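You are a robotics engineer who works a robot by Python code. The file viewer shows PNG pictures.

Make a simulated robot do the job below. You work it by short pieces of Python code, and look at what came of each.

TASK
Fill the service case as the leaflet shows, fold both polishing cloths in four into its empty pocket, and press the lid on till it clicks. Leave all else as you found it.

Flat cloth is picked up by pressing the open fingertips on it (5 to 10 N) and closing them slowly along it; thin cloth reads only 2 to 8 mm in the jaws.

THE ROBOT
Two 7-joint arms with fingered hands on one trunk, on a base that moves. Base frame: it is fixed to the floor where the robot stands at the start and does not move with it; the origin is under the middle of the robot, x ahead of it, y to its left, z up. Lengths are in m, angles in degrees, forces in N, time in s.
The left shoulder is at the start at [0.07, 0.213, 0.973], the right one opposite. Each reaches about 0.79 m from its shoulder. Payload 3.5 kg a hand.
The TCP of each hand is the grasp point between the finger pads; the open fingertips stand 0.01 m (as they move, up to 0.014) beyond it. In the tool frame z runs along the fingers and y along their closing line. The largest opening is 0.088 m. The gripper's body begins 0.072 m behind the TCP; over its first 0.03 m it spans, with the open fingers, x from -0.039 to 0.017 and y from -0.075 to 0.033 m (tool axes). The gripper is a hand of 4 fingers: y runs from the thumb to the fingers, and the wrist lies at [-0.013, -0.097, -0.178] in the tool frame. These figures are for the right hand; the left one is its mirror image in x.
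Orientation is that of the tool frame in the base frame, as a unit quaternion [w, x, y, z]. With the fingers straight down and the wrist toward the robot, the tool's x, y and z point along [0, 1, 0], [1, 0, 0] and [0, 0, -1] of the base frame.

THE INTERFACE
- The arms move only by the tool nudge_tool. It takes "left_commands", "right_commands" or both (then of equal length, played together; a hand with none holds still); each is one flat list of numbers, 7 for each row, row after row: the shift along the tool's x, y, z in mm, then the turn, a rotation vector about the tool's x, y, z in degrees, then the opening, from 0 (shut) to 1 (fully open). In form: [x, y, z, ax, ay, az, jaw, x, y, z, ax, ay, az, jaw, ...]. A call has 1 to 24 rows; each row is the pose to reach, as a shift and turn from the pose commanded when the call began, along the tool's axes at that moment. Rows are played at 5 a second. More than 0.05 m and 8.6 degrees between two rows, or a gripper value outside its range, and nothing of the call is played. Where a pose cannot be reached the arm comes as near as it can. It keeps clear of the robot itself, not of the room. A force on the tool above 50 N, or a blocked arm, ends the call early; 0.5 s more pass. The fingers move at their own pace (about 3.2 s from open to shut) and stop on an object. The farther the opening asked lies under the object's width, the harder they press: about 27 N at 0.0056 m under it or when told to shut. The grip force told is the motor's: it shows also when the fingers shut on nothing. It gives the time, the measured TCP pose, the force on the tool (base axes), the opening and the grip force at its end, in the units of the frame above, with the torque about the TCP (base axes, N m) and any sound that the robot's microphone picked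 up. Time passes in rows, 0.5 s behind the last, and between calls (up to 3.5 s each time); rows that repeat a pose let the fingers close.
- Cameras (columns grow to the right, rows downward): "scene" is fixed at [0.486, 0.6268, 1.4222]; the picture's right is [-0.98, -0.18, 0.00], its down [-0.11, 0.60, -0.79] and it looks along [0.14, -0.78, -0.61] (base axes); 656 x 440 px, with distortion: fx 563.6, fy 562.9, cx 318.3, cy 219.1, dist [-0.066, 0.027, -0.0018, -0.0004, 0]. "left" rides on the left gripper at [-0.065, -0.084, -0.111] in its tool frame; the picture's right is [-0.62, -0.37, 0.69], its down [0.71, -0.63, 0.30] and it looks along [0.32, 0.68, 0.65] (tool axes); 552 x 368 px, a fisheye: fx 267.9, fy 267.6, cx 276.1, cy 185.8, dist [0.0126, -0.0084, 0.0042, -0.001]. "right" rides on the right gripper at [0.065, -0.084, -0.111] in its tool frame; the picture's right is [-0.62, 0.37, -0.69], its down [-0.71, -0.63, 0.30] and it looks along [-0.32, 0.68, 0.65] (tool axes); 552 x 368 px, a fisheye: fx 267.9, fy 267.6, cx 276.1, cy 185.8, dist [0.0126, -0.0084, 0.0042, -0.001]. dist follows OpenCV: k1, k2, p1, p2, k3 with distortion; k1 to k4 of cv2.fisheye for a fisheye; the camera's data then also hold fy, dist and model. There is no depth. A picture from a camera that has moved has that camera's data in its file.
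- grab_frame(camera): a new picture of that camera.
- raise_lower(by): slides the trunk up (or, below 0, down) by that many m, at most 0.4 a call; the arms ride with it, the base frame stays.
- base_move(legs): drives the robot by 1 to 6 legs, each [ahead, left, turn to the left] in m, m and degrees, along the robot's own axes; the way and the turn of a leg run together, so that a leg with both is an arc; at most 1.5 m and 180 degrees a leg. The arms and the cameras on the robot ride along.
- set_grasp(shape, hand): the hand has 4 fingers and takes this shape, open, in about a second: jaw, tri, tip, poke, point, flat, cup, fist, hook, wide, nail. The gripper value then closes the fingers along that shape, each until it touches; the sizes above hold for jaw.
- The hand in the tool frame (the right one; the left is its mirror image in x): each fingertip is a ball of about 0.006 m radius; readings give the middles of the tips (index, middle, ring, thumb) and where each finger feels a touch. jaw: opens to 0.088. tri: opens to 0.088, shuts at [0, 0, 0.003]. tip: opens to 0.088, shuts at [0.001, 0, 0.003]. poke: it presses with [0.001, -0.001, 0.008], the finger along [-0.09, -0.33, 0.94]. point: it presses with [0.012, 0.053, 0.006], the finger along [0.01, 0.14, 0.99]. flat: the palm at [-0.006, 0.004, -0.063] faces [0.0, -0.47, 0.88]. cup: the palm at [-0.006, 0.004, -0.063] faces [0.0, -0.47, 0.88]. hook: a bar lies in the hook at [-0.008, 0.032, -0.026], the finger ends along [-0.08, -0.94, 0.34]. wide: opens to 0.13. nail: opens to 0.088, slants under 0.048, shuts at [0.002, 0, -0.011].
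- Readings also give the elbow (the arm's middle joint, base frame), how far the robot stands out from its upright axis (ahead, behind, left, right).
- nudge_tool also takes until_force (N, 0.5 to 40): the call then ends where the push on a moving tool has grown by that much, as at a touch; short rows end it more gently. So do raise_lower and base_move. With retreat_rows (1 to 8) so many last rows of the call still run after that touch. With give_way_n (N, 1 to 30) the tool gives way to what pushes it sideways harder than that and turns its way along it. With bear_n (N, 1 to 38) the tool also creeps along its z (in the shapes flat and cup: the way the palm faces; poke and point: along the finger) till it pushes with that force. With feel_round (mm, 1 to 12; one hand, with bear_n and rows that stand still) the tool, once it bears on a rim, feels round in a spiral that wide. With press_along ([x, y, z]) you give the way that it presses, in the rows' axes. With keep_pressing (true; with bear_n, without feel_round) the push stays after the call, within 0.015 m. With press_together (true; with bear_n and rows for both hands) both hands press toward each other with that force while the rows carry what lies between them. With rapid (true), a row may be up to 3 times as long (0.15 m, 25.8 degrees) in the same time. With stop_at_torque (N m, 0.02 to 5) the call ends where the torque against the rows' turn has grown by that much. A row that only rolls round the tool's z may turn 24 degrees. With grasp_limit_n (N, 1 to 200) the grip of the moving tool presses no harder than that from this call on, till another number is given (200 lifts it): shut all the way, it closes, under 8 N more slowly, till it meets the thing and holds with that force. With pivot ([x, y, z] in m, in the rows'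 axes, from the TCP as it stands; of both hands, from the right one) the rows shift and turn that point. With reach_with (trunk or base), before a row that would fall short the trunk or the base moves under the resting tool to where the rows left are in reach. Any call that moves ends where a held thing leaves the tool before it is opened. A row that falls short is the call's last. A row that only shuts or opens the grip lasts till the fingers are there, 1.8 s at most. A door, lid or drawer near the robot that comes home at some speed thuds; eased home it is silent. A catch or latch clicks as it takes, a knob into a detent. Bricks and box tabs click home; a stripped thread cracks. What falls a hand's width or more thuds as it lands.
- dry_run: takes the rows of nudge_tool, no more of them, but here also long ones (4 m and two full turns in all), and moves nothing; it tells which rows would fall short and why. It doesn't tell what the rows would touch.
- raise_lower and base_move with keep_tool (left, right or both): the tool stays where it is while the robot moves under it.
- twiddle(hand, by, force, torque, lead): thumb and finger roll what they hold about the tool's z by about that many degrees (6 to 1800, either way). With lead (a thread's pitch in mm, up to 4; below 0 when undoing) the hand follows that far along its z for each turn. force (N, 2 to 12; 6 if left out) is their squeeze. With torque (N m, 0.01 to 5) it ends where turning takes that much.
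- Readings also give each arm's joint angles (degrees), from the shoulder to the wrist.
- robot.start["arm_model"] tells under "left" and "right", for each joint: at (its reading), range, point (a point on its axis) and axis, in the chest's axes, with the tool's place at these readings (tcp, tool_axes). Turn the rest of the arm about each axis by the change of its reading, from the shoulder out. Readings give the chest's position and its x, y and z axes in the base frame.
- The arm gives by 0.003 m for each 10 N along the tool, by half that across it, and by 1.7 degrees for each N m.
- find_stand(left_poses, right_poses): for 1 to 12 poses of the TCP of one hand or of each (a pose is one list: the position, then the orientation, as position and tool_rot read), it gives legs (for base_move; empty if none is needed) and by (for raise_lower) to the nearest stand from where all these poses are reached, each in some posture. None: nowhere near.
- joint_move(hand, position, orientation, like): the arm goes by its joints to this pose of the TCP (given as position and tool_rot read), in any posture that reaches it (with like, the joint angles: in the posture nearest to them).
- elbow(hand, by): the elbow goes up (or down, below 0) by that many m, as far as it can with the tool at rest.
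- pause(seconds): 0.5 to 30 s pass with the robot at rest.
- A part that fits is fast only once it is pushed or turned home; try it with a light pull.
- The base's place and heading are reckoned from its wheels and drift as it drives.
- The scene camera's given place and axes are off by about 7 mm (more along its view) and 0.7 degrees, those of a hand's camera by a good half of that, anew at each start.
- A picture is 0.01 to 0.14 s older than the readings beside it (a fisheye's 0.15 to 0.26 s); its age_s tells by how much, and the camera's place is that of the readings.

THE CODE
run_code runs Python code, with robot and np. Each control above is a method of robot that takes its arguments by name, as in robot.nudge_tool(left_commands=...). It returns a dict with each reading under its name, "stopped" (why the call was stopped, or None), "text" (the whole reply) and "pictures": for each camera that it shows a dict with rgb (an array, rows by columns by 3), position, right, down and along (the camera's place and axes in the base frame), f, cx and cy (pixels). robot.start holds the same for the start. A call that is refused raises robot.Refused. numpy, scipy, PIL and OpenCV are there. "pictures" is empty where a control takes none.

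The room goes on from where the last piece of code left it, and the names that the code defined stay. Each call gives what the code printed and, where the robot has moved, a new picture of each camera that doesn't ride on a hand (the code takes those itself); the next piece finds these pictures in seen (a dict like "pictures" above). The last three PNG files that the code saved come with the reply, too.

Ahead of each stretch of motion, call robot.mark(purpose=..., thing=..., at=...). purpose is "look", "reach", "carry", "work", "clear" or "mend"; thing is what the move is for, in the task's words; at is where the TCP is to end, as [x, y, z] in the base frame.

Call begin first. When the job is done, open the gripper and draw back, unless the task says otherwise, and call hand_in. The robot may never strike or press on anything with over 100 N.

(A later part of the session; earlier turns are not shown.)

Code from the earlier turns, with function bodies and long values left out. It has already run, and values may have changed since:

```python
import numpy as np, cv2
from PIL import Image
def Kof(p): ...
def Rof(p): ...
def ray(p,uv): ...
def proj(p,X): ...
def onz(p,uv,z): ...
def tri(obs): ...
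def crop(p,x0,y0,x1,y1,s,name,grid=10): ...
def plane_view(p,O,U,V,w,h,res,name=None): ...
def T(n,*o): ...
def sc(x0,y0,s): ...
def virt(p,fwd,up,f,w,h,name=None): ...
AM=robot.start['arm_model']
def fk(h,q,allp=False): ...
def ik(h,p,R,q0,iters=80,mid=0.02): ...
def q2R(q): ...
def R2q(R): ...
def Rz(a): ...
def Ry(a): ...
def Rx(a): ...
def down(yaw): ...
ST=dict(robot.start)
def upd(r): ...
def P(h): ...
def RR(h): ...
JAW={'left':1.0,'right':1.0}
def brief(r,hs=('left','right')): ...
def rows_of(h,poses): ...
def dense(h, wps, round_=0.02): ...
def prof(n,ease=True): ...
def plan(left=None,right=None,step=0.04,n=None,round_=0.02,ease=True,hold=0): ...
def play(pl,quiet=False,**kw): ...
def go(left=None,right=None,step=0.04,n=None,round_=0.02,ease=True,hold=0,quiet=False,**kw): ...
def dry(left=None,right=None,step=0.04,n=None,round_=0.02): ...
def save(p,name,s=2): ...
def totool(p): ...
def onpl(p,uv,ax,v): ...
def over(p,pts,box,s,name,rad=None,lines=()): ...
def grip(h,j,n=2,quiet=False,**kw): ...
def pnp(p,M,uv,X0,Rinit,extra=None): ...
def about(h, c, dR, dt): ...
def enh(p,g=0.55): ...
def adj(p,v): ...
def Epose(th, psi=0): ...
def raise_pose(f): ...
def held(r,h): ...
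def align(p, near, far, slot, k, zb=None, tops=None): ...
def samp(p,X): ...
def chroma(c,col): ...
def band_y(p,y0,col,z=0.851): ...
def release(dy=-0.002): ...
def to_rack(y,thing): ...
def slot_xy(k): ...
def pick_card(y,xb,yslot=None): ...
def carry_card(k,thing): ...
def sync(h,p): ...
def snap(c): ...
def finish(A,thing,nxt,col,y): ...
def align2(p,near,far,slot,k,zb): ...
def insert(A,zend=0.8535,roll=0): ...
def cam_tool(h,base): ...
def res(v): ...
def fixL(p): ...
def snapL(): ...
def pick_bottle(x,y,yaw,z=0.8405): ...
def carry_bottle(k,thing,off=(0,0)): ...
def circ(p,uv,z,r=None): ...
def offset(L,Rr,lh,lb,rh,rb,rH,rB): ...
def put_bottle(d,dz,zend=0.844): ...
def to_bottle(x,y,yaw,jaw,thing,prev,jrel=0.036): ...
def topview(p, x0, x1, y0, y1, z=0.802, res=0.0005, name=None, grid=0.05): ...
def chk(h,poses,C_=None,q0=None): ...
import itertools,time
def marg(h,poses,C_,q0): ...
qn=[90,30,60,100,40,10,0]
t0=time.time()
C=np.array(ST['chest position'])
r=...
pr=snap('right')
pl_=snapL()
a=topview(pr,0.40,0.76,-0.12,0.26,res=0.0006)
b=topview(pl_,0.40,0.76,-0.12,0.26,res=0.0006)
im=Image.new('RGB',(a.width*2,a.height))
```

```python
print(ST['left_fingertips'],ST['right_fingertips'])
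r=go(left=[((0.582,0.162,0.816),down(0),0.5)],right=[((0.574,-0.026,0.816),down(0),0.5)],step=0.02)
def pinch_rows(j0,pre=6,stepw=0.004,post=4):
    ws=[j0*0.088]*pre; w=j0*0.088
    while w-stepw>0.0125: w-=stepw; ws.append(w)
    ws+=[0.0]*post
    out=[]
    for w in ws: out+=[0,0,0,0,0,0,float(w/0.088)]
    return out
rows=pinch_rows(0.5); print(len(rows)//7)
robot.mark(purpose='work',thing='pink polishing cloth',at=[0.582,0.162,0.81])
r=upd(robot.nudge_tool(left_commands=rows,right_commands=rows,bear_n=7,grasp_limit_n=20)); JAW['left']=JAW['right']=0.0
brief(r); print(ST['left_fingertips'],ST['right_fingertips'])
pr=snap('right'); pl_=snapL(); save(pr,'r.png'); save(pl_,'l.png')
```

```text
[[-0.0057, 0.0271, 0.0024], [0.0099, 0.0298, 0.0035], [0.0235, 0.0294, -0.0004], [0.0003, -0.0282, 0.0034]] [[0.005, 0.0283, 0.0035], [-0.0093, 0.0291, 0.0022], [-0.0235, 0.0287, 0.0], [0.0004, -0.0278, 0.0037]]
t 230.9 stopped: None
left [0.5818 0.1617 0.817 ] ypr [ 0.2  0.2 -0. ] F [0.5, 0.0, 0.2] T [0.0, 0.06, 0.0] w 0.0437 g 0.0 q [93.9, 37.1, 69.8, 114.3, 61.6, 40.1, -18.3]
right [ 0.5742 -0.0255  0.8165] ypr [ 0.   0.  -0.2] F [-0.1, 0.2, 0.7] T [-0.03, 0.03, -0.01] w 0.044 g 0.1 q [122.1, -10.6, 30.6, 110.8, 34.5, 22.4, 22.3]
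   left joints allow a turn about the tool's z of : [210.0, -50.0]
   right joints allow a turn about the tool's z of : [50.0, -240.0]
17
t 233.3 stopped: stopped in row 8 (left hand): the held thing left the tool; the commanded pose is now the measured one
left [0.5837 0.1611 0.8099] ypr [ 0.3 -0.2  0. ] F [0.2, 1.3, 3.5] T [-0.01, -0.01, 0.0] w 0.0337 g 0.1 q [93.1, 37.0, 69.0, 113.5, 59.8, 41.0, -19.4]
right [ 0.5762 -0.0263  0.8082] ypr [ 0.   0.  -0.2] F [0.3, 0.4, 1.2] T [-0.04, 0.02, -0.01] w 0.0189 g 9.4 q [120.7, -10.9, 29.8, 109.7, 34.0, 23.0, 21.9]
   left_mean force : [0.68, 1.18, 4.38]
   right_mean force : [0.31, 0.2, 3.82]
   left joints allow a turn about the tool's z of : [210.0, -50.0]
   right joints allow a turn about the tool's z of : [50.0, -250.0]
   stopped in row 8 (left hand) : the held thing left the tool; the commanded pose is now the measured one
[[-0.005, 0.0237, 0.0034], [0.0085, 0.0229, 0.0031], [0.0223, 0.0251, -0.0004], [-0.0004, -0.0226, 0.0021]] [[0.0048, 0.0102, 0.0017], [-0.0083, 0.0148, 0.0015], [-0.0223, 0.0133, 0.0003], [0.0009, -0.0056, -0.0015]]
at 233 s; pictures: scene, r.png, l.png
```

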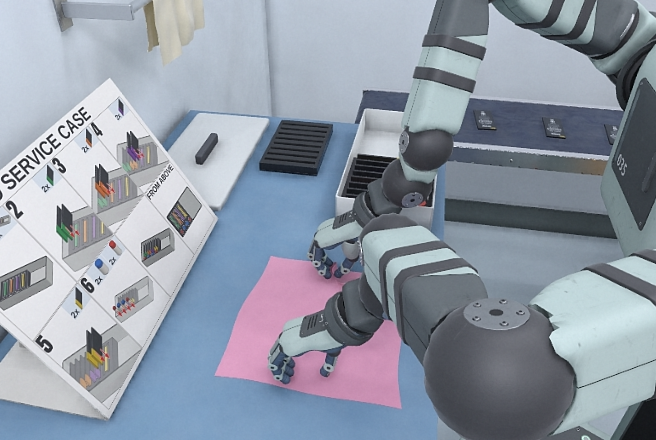

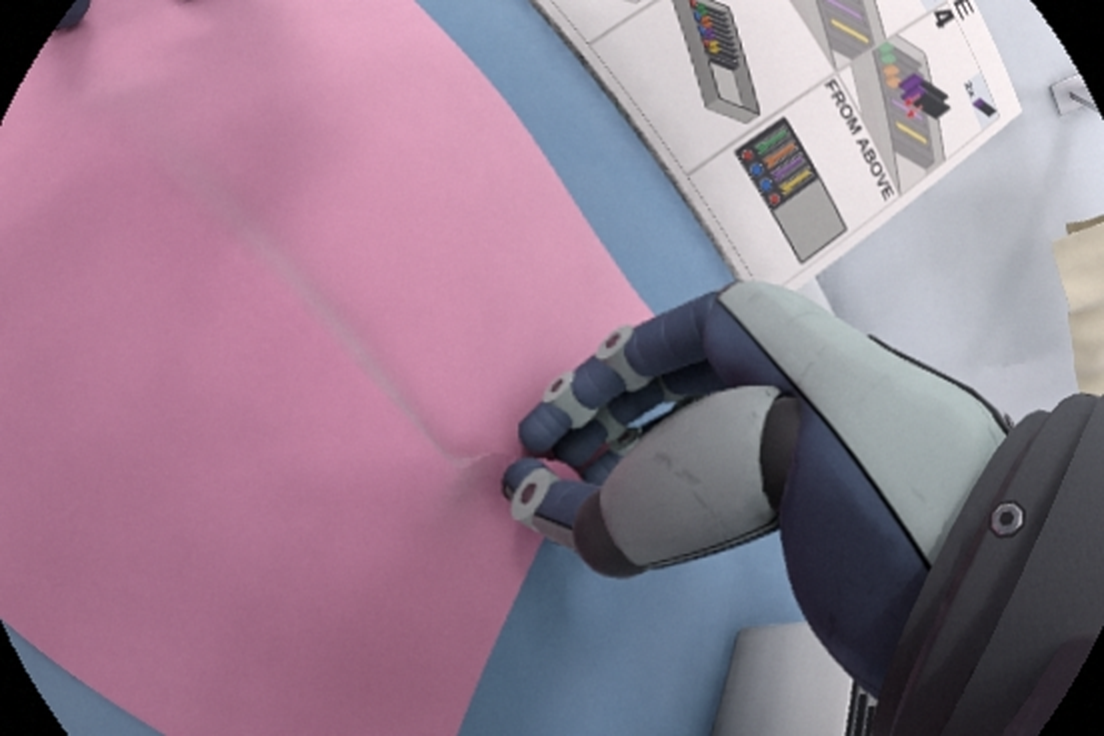

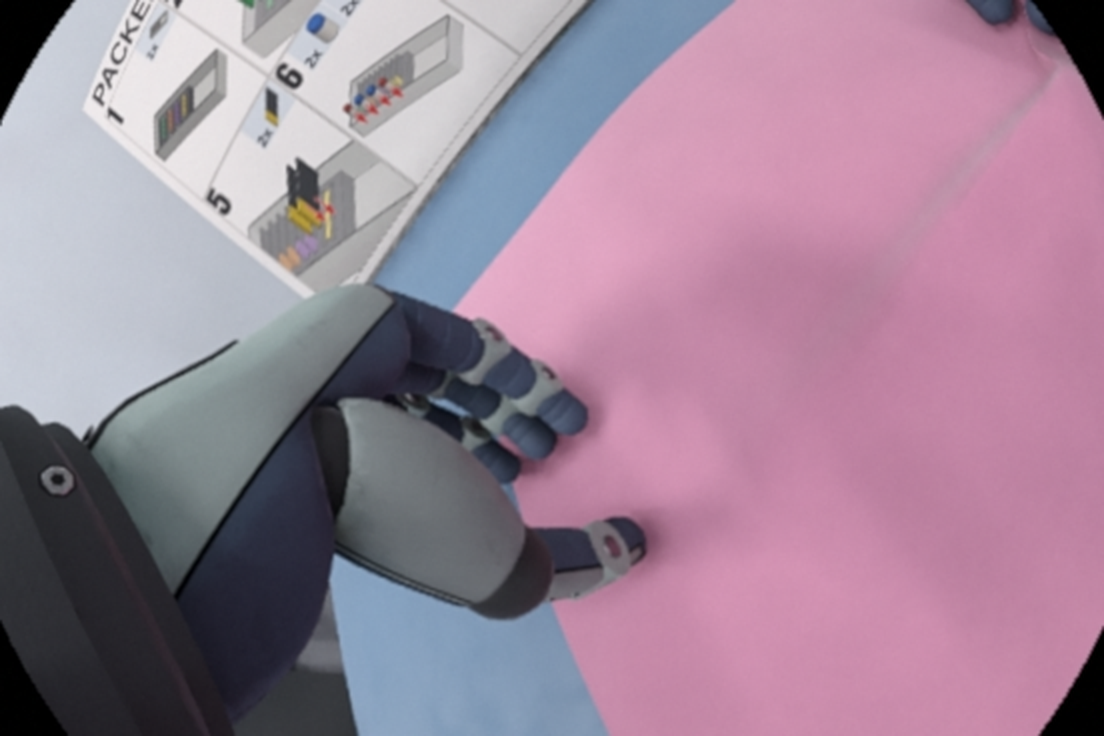

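```python
jl=ST['left_width']/0.088
rowsL=[0,0,0,0,0,0,jl]*3+[0,0,0,0,0,0,0.0]*9
rowsR=[0,0,0,0,0,0,0.0]*12
r=upd(robot.nudge_tool(left_commands=rowsL,right_commands=rowsR,bear_n=6)); JAW['left']=JAW['right']=0.0
brief(r); print(ST['left_fingertips'],ST['right_fingertips'])
pr=snap('right'); pl_=snapL(); save(pr,'r.png'); save(pl_,'l.png')
```

```text
t 237.3 stopped: stopped in row 4 (left hand): the held thing left the tool; the commanded pose is now the measured one
left [0.5838 0.1613 0.8096] ypr [ 0.3 -0.2  0. ] F [1.1, 0.3, 2.6] T [0.01, 0.02, -0.02] w 0.0015 g 0.1 q [93.2, 36.9, 68.9, 113.4, 59.6, 40.9, -19.6]
right [ 0.5757 -0.0245  0.8086] ypr [-0.   0.1  0.1] F [-0.5, 1.3, 2.5] T [-0.04, 0.04, -0.02] w 0.0067 g 19.7 q [120.6, -10.9, 30.0, 109.7, 34.0, 23.1, 22.0]
   left_mean force : [0.16, 0.15, 5.72]
   right_mean force : [-0.78, 2.15, 6.18]
   left joints allow a turn about the tool's z of : [210.0, -50.0]
   right joints allow a turn about the tool's z of : [50.0, -250.0]
   stopped in row 4 (left hand) : the held thing left the tool; the commanded pose is now the measured one
[[-0.0058, -0.0006, 0.0033], [0.0081, 0.0135, 0.0027], [0.0231, 0.0003, 0.0016], [0.0021, -0.0064, 0.0019]] [[0.0042, 0.0081, 0.0019], [-0.0091, 0.008, 0.0026], [-0.0226, 0.0038, 0.001], [-0.0003, -0.0042, -0.0002]]
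at 237 s; pictures: scene, r.png, l.png
```

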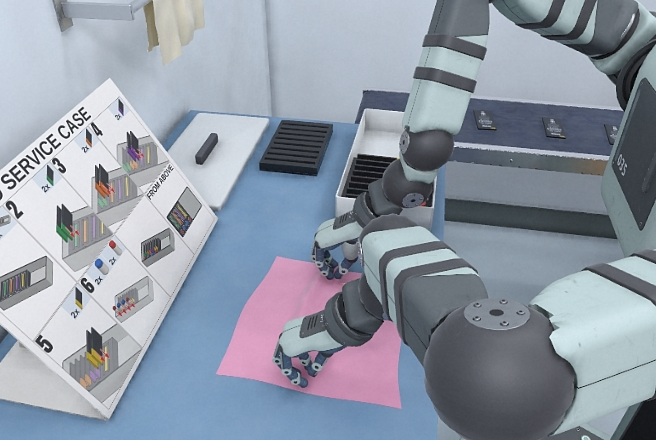

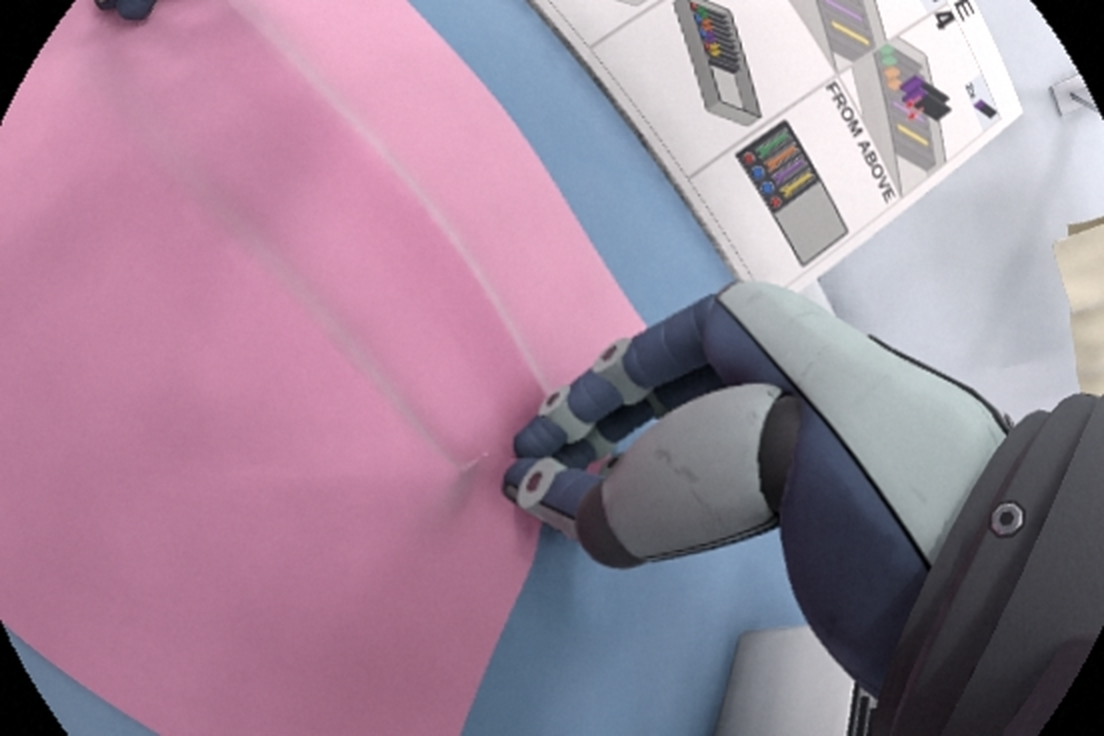

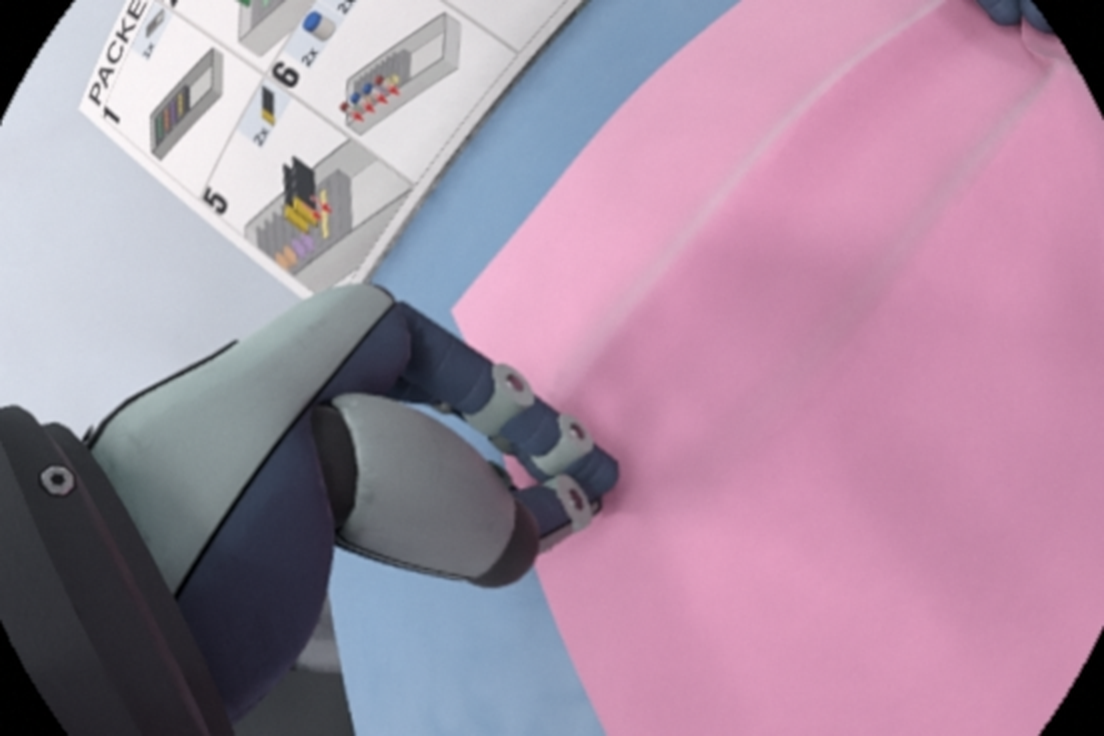

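```python
print(r['text'])
ps=snap('scene')
crop(pr,200,170,340,290,7,'r.png'); crop(pl_,220,170,360,290,7,'l.png'); topview(ps,0.40,0.76,-0.12,0.26,name='t.png')
```

```text
time: 237.3
left_position: [0.5838, 0.1613, 0.8096]
left_tool_rot: [0.001, 0.705, 0.709, 0.001]
left_ft_force: [1.1, 0.3, 2.6]
left_mean force: [0.16, 0.15, 5.72]
left_torque: [0.01, 0.02, -0.02]
left_width: 0.0015
left_gripper_force: 0.1
left_shape: jaw
left_fingertips: [[-0.0058, -0.0006, 0.0033], [0.0081, 0.0135, 0.0027], [0.0231, 0.0003, 0.0016], [0.0021, -0.0064, 0.0019]]
left_joint angles: [93.2, 36.9, 68.9, 113.4, 59.6, 40.9, -19.6]
left_elbow: [0.41, 0.385, 1.132]
right_position: [0.5757, -0.0245, 0.8086]
right_tool_rot: [-0.001, 0.707, 0.707, 0.0]
right_ft_force: [-0.5, 1.3, 2.5]
right_mean force: [-0.78, 2.15, 6.18]
right_torque: [-0.04, 0.04, -0.02]
right_width: 0.0067
right_gripper_force: 19.7
right_shape: jaw
right_fingertips: [[0.0042, 0.0081, 0.0019], [-0.0091, 0.008, 0.0026], [-0.0226, 0.0038, 0.001], [-0.0003, -0.0042, -0.0002]]
right_joint angles: [120.6, -10.9, 30.0, 109.7, 34.0, 23.1, 22.0]
right_elbow: [0.4182, -0.126, 1.254]
left joints allow a turn about the tool's z of: [210.0, -50.0]
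right joints allow a turn about the tool's z of: [50.0, -250.0]
trunk travel left (down, up): [-0.692, 0.148]
robot x, y, heading: [0.0894, 0.0125, 0.1]
stands out: [0.54, 0.26, 0.44, 0.27]
chest position: [0.0916, 0.0174, 1.1287]
chest axes: [[1.0, 0.0013, -0.0029], [-0.0013, 1.0, -0.001], [0.0029, 0.001, 1.0]]
stopped in row 4 (left hand): the held thing left the tool; the commanded pose is now the measured one
at 237 s; pictures: r.png, l.png, t.png
```

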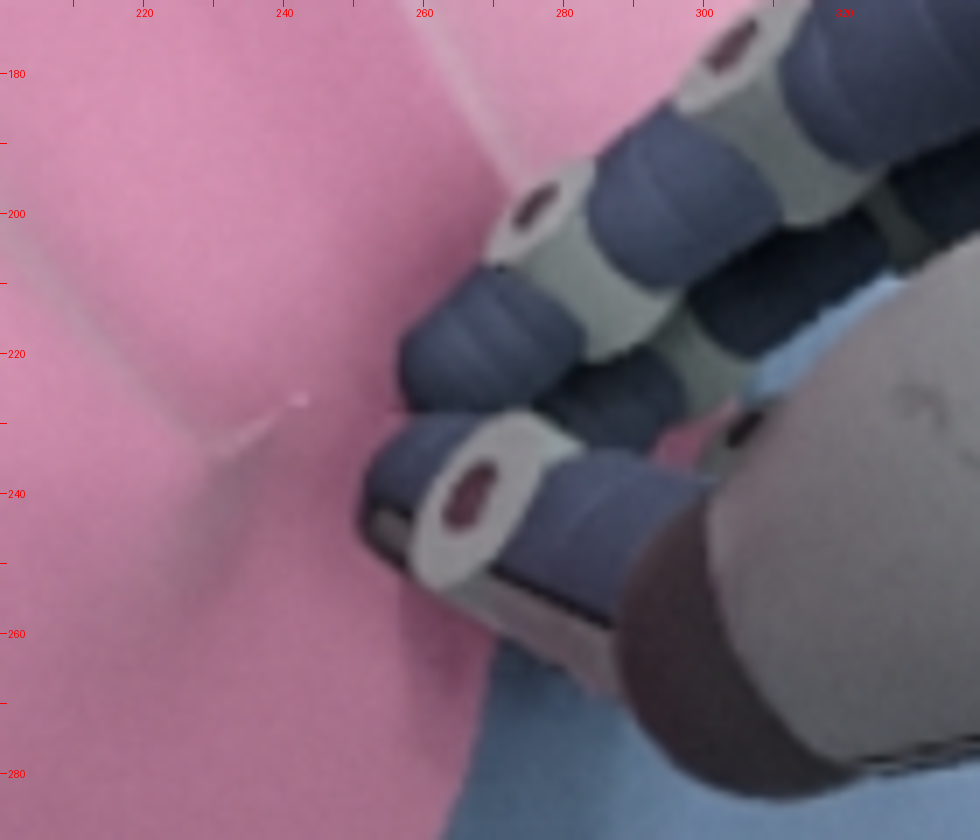

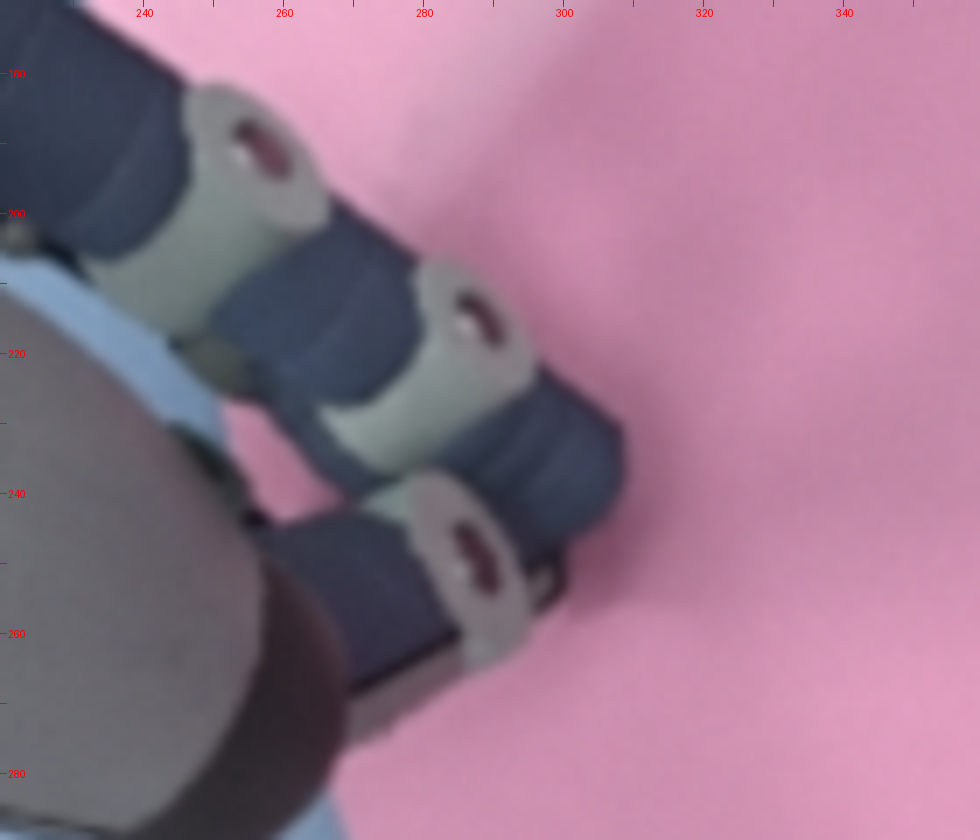

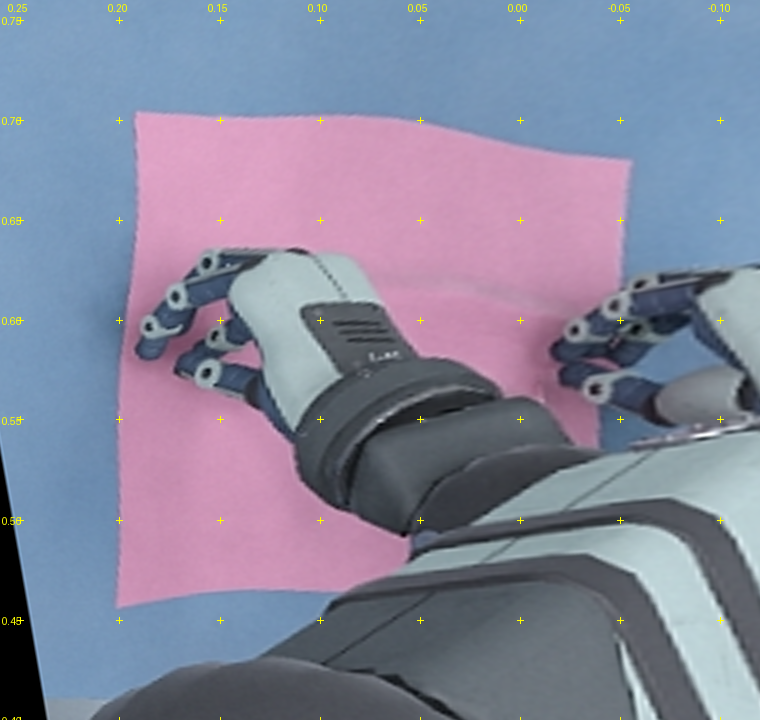

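```python
robot.mark(purpose='mend',thing='pink polishing cloth',at=[0.582,0.16,0.81])
pL=P('left'); pR=P('right')
plL=[(pL+[0,0,0.006],down(0),0.0)]+[(np.array([0.581,0.160,0.821]),down(0),0.75)]*9
plR=[(pR+[0,0,min(0.022,0.004*(i+1))],down(0),0.0) for i in range(10)]
r=play({'left':plL,'right':plR}); print(ST['left_fingertips'],ST['right_fingertips'])
pr=snap('right'); pl_=snapL(); save(pr,'r.png'); save(pl_,'l.png')
```

```text
t 239.8 stopped: None
left [0.5815 0.1598 0.8202] ypr [ 0.3 -0.2  0. ] F [0.1, 0.2, 0.1] T [-0.03, 0.01, -0.02] w 0.0681 g 0.0 q [94.7, 36.8, 69.4, 114.8, 62.0, 40.0, -17.2]
right [ 0.5761 -0.0243  0.8298] ypr [ 0.2  0.  -0. ] F [0.1, 0.3, 0.5] T [-0.04, 0.04, -0.02] w 0.0 g 19.7 q [124.4, -10.0, 31.4, 111.6, 34.4, 20.9, 22.0]
   left_mean force : [0.01, 0.22, 0.03]
   right_mean force : [0.16, 0.33, 0.55]
   left joints allow a turn about the tool's z of : [210.0, -50.0]
   right joints allow a turn about the tool's z of : [40.0, -240.0]
[[-0.0056, 0.0397, 0.0032], [0.0091, 0.0384, 0.0037], [0.0233, 0.0387, 0.0009], [0.0004, -0.0399, 0.0027]] [[0.0074, 0.0013, 0.0015], [-0.0094, 0.0069, 0.0029], [-0.0228, 0.0006, 0.0006], [0.001, 0.0069, -0.0034]]
at 240 s; pictures: scene, r.png, l.png
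```

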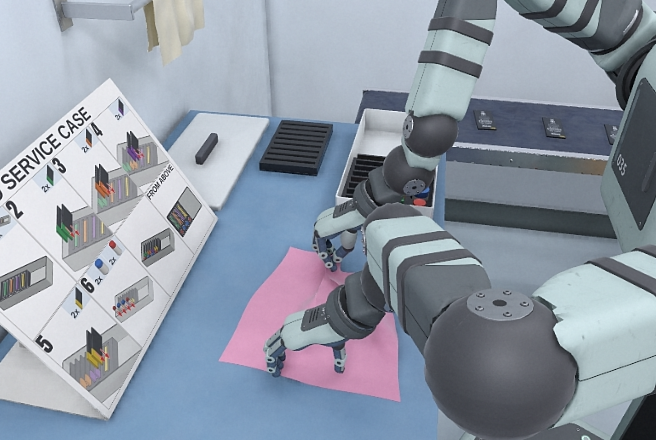

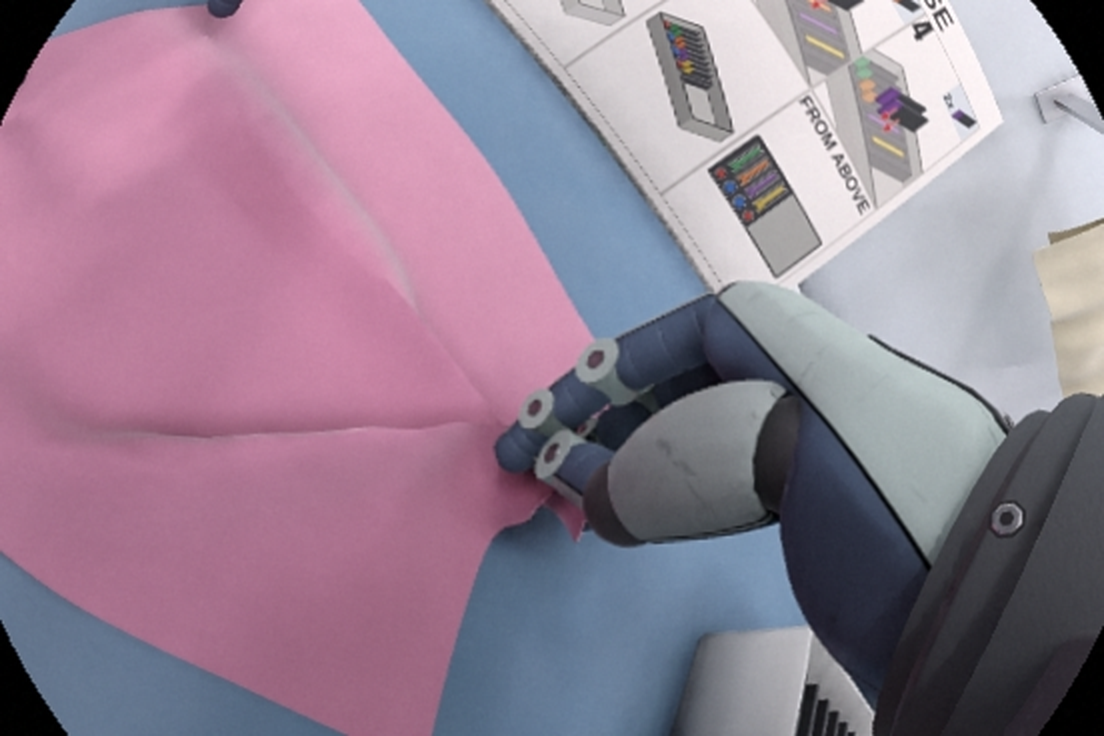

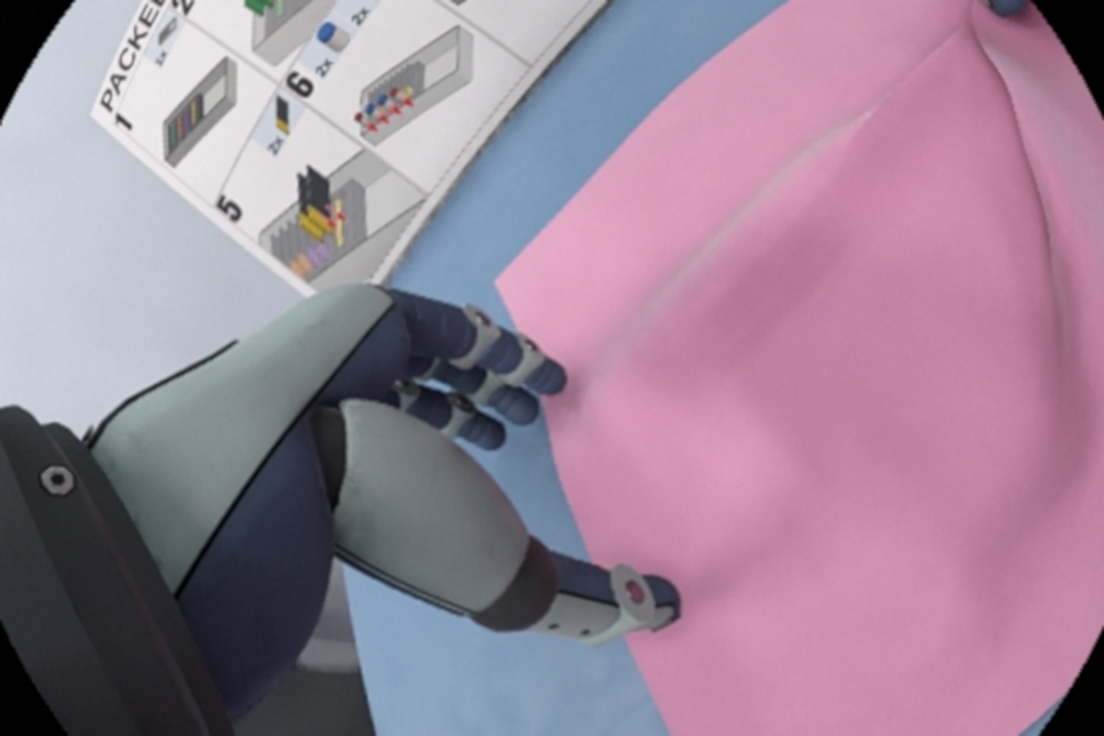

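```python
ps=snap('scene')
topview(ps,0.40,0.76,-0.14,0.24,name='t.png')
a=topview(pr,0.40,0.76,-0.12,0.26,res=0.0006); b=topview(pl_,0.40,0.76,-0.12,0.26,res=0.0006)
im=Image.new('RGB',(a.width*2,a.height)); im.paste(b,(0,0)); im.paste(a,(a.width,0)); im.save('t2.png')
crop(ps,270,210,400,330,8,'s.png')
```

```text
at 241 s; pictures: t.png, t2.png, s.png
```

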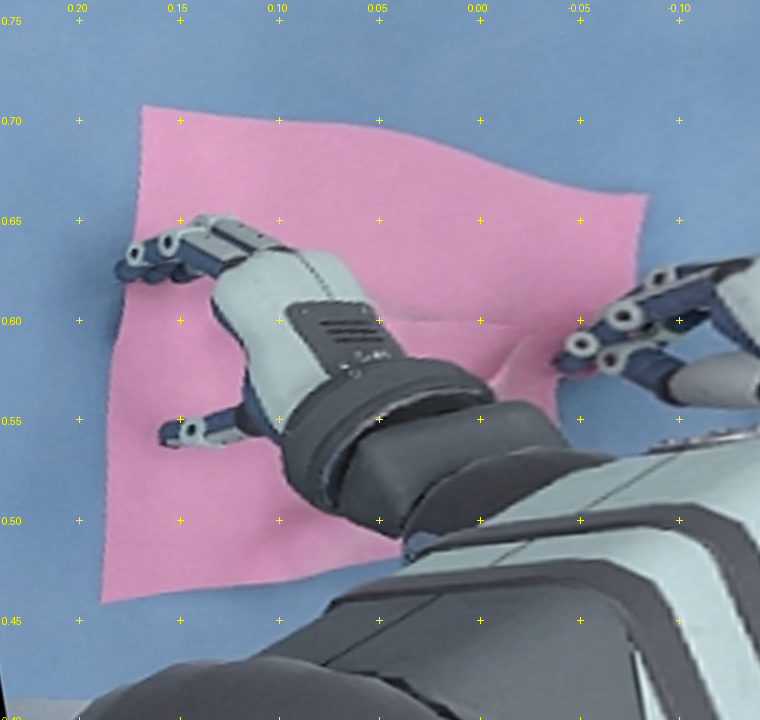

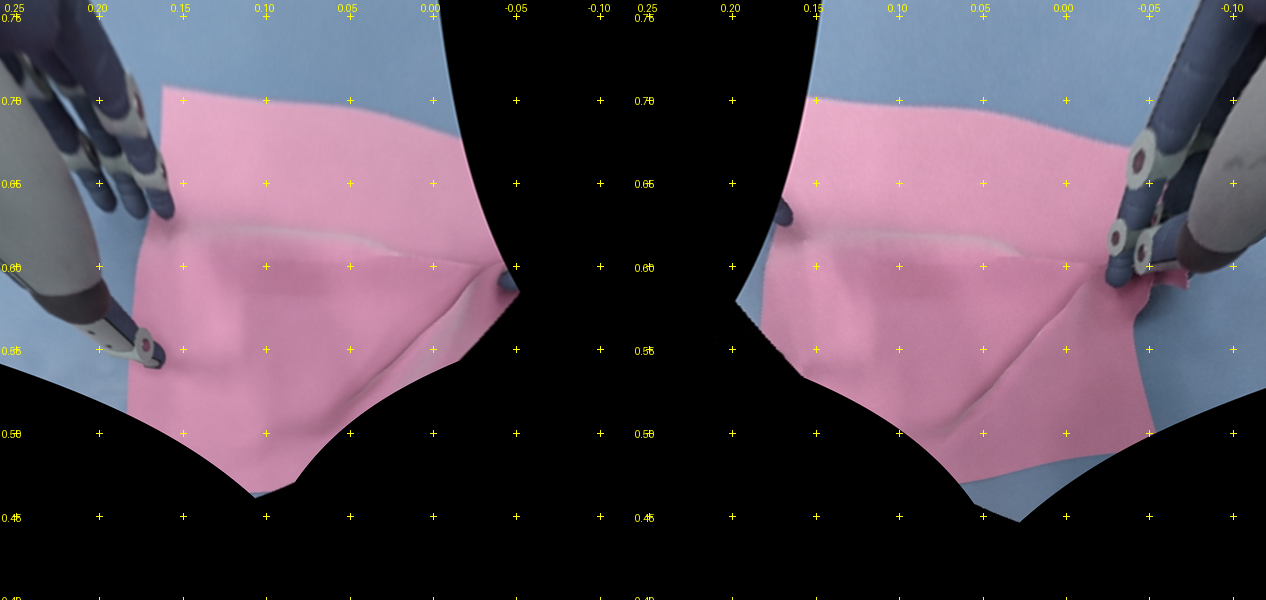

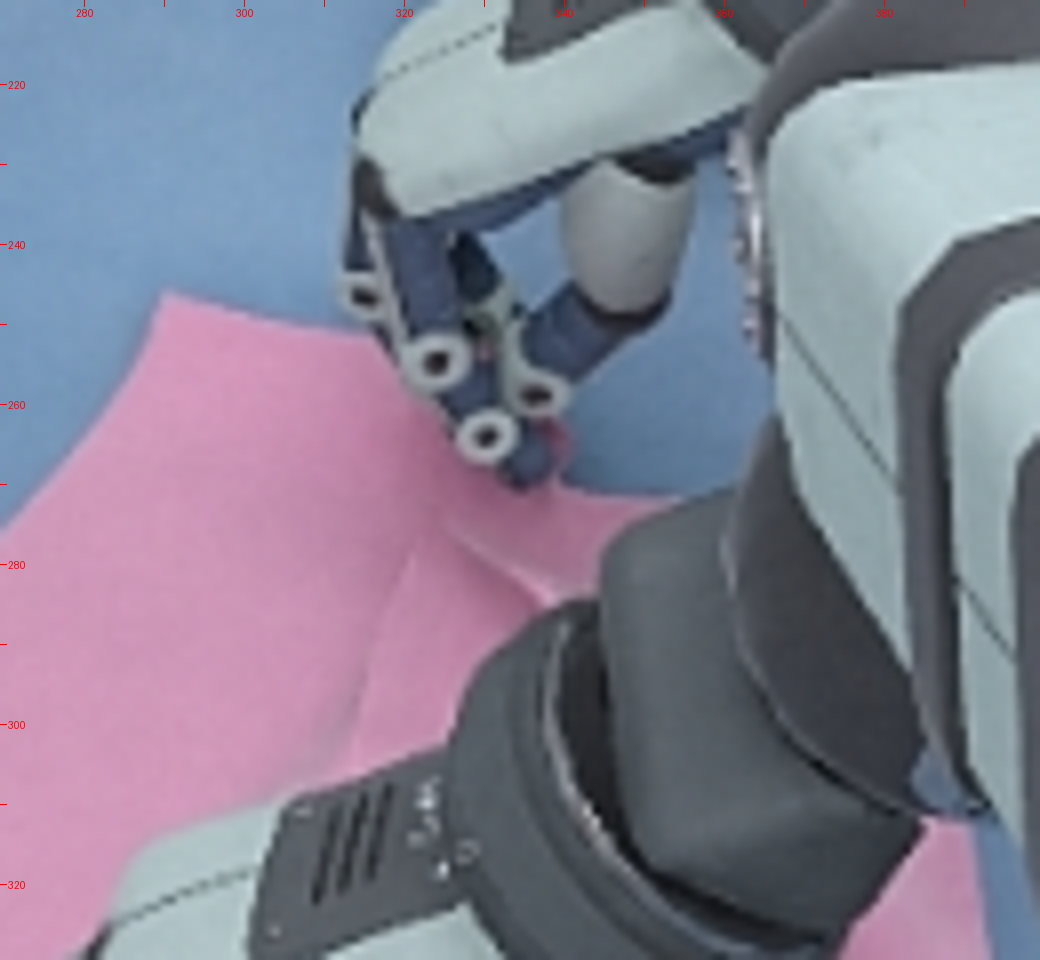

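```python
r=go(left=[((0.583,0.142,0.819),down(-7),0.75),((0.583,0.142,0.814),down(-7),0.75)],step=0.015,round_=0.003)
r=upd(robot.nudge_tool(left_commands=[0,0,0,0,0,0,0.75]*7,bear_n=8,grasp_limit_n=11)); brief(r,('left',)); print(ST['left_fingertips'])
def close_rows(w0,stepw=0.004,post=3):
    ws=[]; w=w0
    while w-stepw>0.0125: w-=stepw; ws.append(w)
    ws+=[0.0]*post
    out=[]
    for w in ws: out+=[0,0,0,0,0,0,float(w/0.088)]
    return out
if not r['stopped']:
    r=upd(robot.nudge_tool(left_commands=close_rows(0.066))); JAW['left']=0.0
    brief(r,('left',)); print(ST['left_fingertips'])
pr=snap('right'); pl_=snapL(); save(pr,'r.png'); save(pl_,'l.png')
```

```text
t 242.3 stopped: None
left [0.5827 0.1414 0.8139] ypr [-7.3 -0.2 -0.2] F [0.2, 0.3, 0.3] T [-0.01, 0.04, -0.02] w 0.0681 g 0.1 q [93.9, 36.9, 68.6, 113.9, 54.4, 38.9, -28.3]
   left joints allow a turn about the tool's z of : [200.0, -50.0]
t 244.2 stopped: None
left [0.5826 0.1416 0.8093] ypr [-7.4 -0.2 -0.2] F [0.6, 0.2, 8.9] T [0.05, 0.29, -0.03] w 0.0603 g 0.7 q [93.3, 36.8, 68.1, 113.3, 53.2, 39.2, -29.3]
   left_mean force : [-0.34, 0.72, 6.37]
   right_mean force : [0.13, 0.36, 0.56]
   left joints allow a turn about the tool's z of : [210.0, -50.0]
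[[-0.0056, 0.034, 0.0037], [0.0092, 0.035, 0.0024], [0.0231, 0.0303, 0.0013], [0.0009, -0.0363, 0.0033]]
t 248.5 stopped: None
left [0.5843 0.1411 0.8094] ypr [-7.3 -0.7 -0.3] F [3.2, 0.7, 7.1] T [-0.04, -0.04, -0.01] w 0.0118 g 10.9 q [93.2, 36.8, 68.0, 113.3, 52.8, 39.8, -29.4]
   left_mean force : [0.32, 0.27, 7.36]
   right_mean force : [0.06, 0.34, 0.61]
   left joints allow a turn about the tool's z of : [210.0, -50.0]
[[-0.0046, 0.0086, 0.0035], [0.0088, 0.0107, 0.003], [0.0231, 0.0072, 0.0014], [-0.0015, -0.0056, 0.0004]]
at 249 s; pictures: scene, r.png, l.png
```

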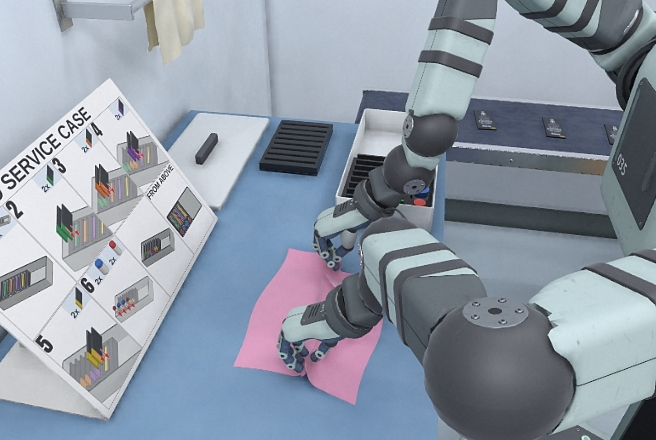

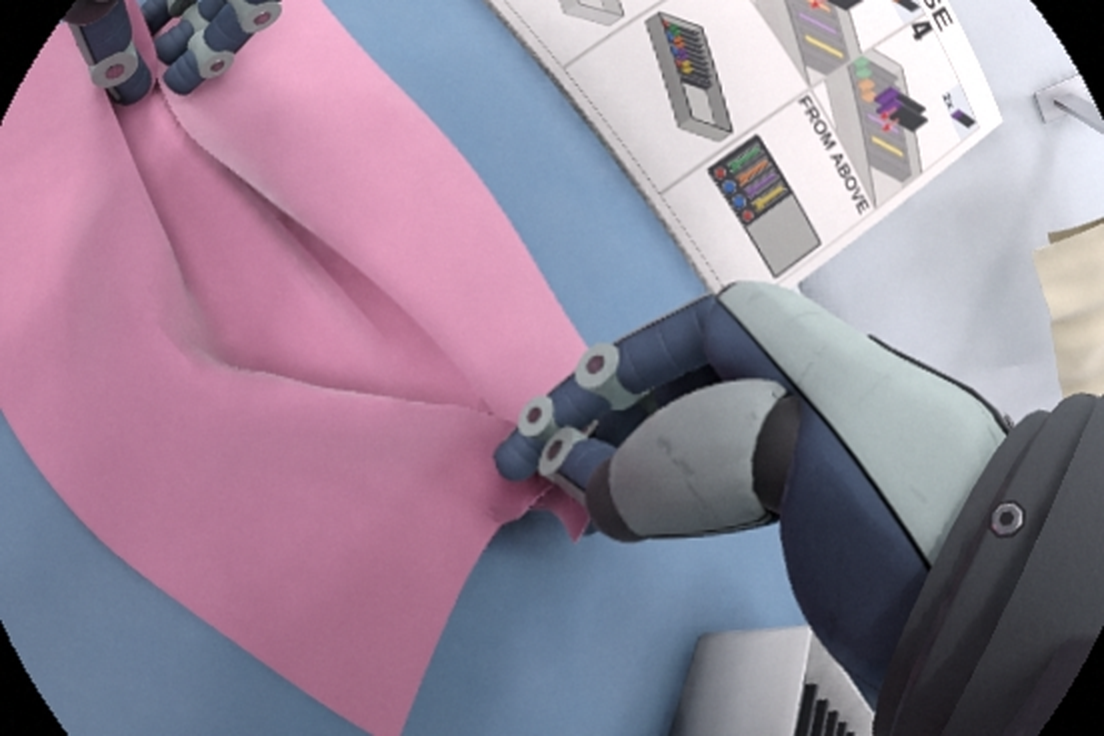

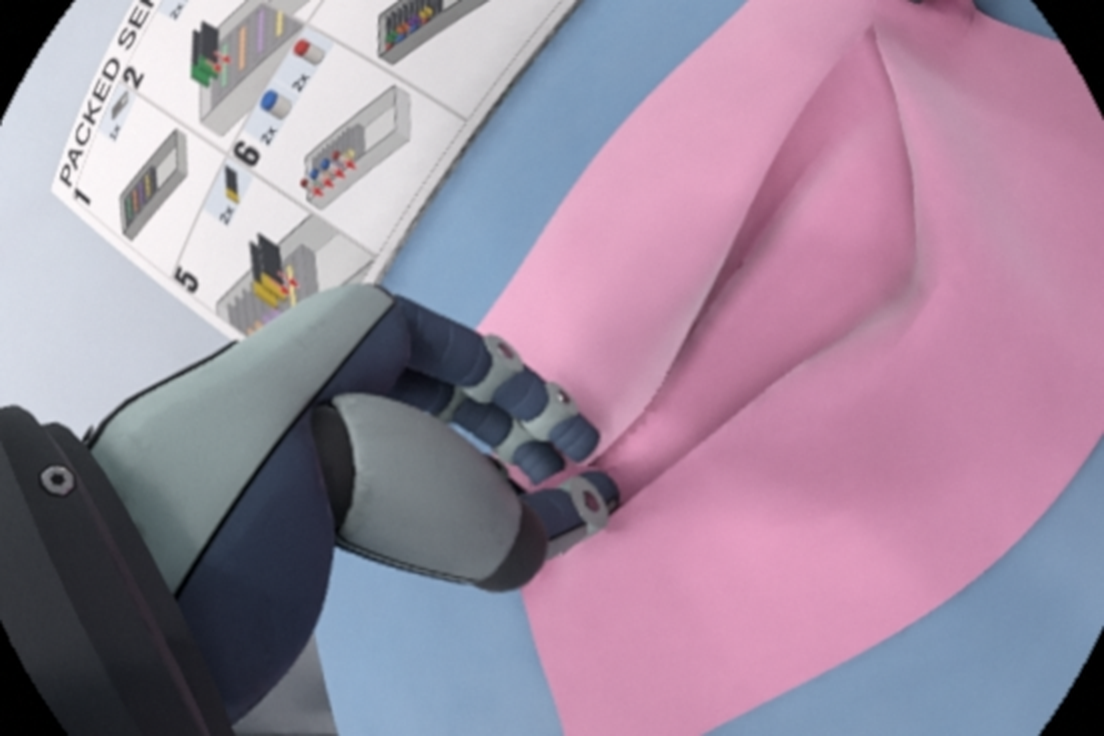

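```python
robot.mark(purpose='work',thing='pink polishing cloth',at=[0.584,0.145,0.96])
pL=P('left'); pR=P('right')
r=go(left=[([pL[0],pL[1]+0.001,0.835],None,0),([pL[0],pL[1]+0.004,0.955],None,0)],right=[([pR[0],pR[1],0.84],None,0),([pR[0],pR[1]-0.002,0.955],None,0)],n=12,grasp_limit_n=11)
print(ST['left_fingertips'],ST['right_fingertips'])
pr=snap('right'); pl_=snapL(); save(pr,'r.png'); save(pl_,'l.png'); ps=snap('scene'); crop(ps,220,140,440,400,4,'s.png')
```

```text
t 251.4 stopped: None
left [0.5837 0.145  0.9515] ypr [-7.2 -0.2 -0. ] F [0.2, -0.3, -0.1] T [-0.01, 0.02, -0.02] w 0.0081 g 11.2 q [114.9, 37.6, 73.9, 119.5, 69.3, 19.1, -16.9]
right [ 0.5758 -0.0269  0.9546] ypr [ 0.2 -0.1 -0.1] F [0.2, 0.6, 0.6] T [-0.03, 0.06, -0.01] w 0.0 g 10.2 q [144.7, -2.5, 38.1, 116.9, 35.4, 4.4, 18.5]
   left joints allow a turn about the tool's z of : [210.0, -60.0]
   right joints allow a turn about the tool's z of : [30.0, -230.0]
[[-0.0048, 0.0081, 0.0017], [0.0086, 0.0076, 0.0013], [0.0232, 0.0043, 0.0005], [-0.0004, -0.0053, -0.0005]] [[0.0048, -0.0036, 0.0002], [-0.011, 0.0067, 0.0036], [-0.0226, 0.0001, 0.0003], [-0.0016, 0.0091, -0.003]]
at 252 s; pictures: scene, r.png, l.png, s.png
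```

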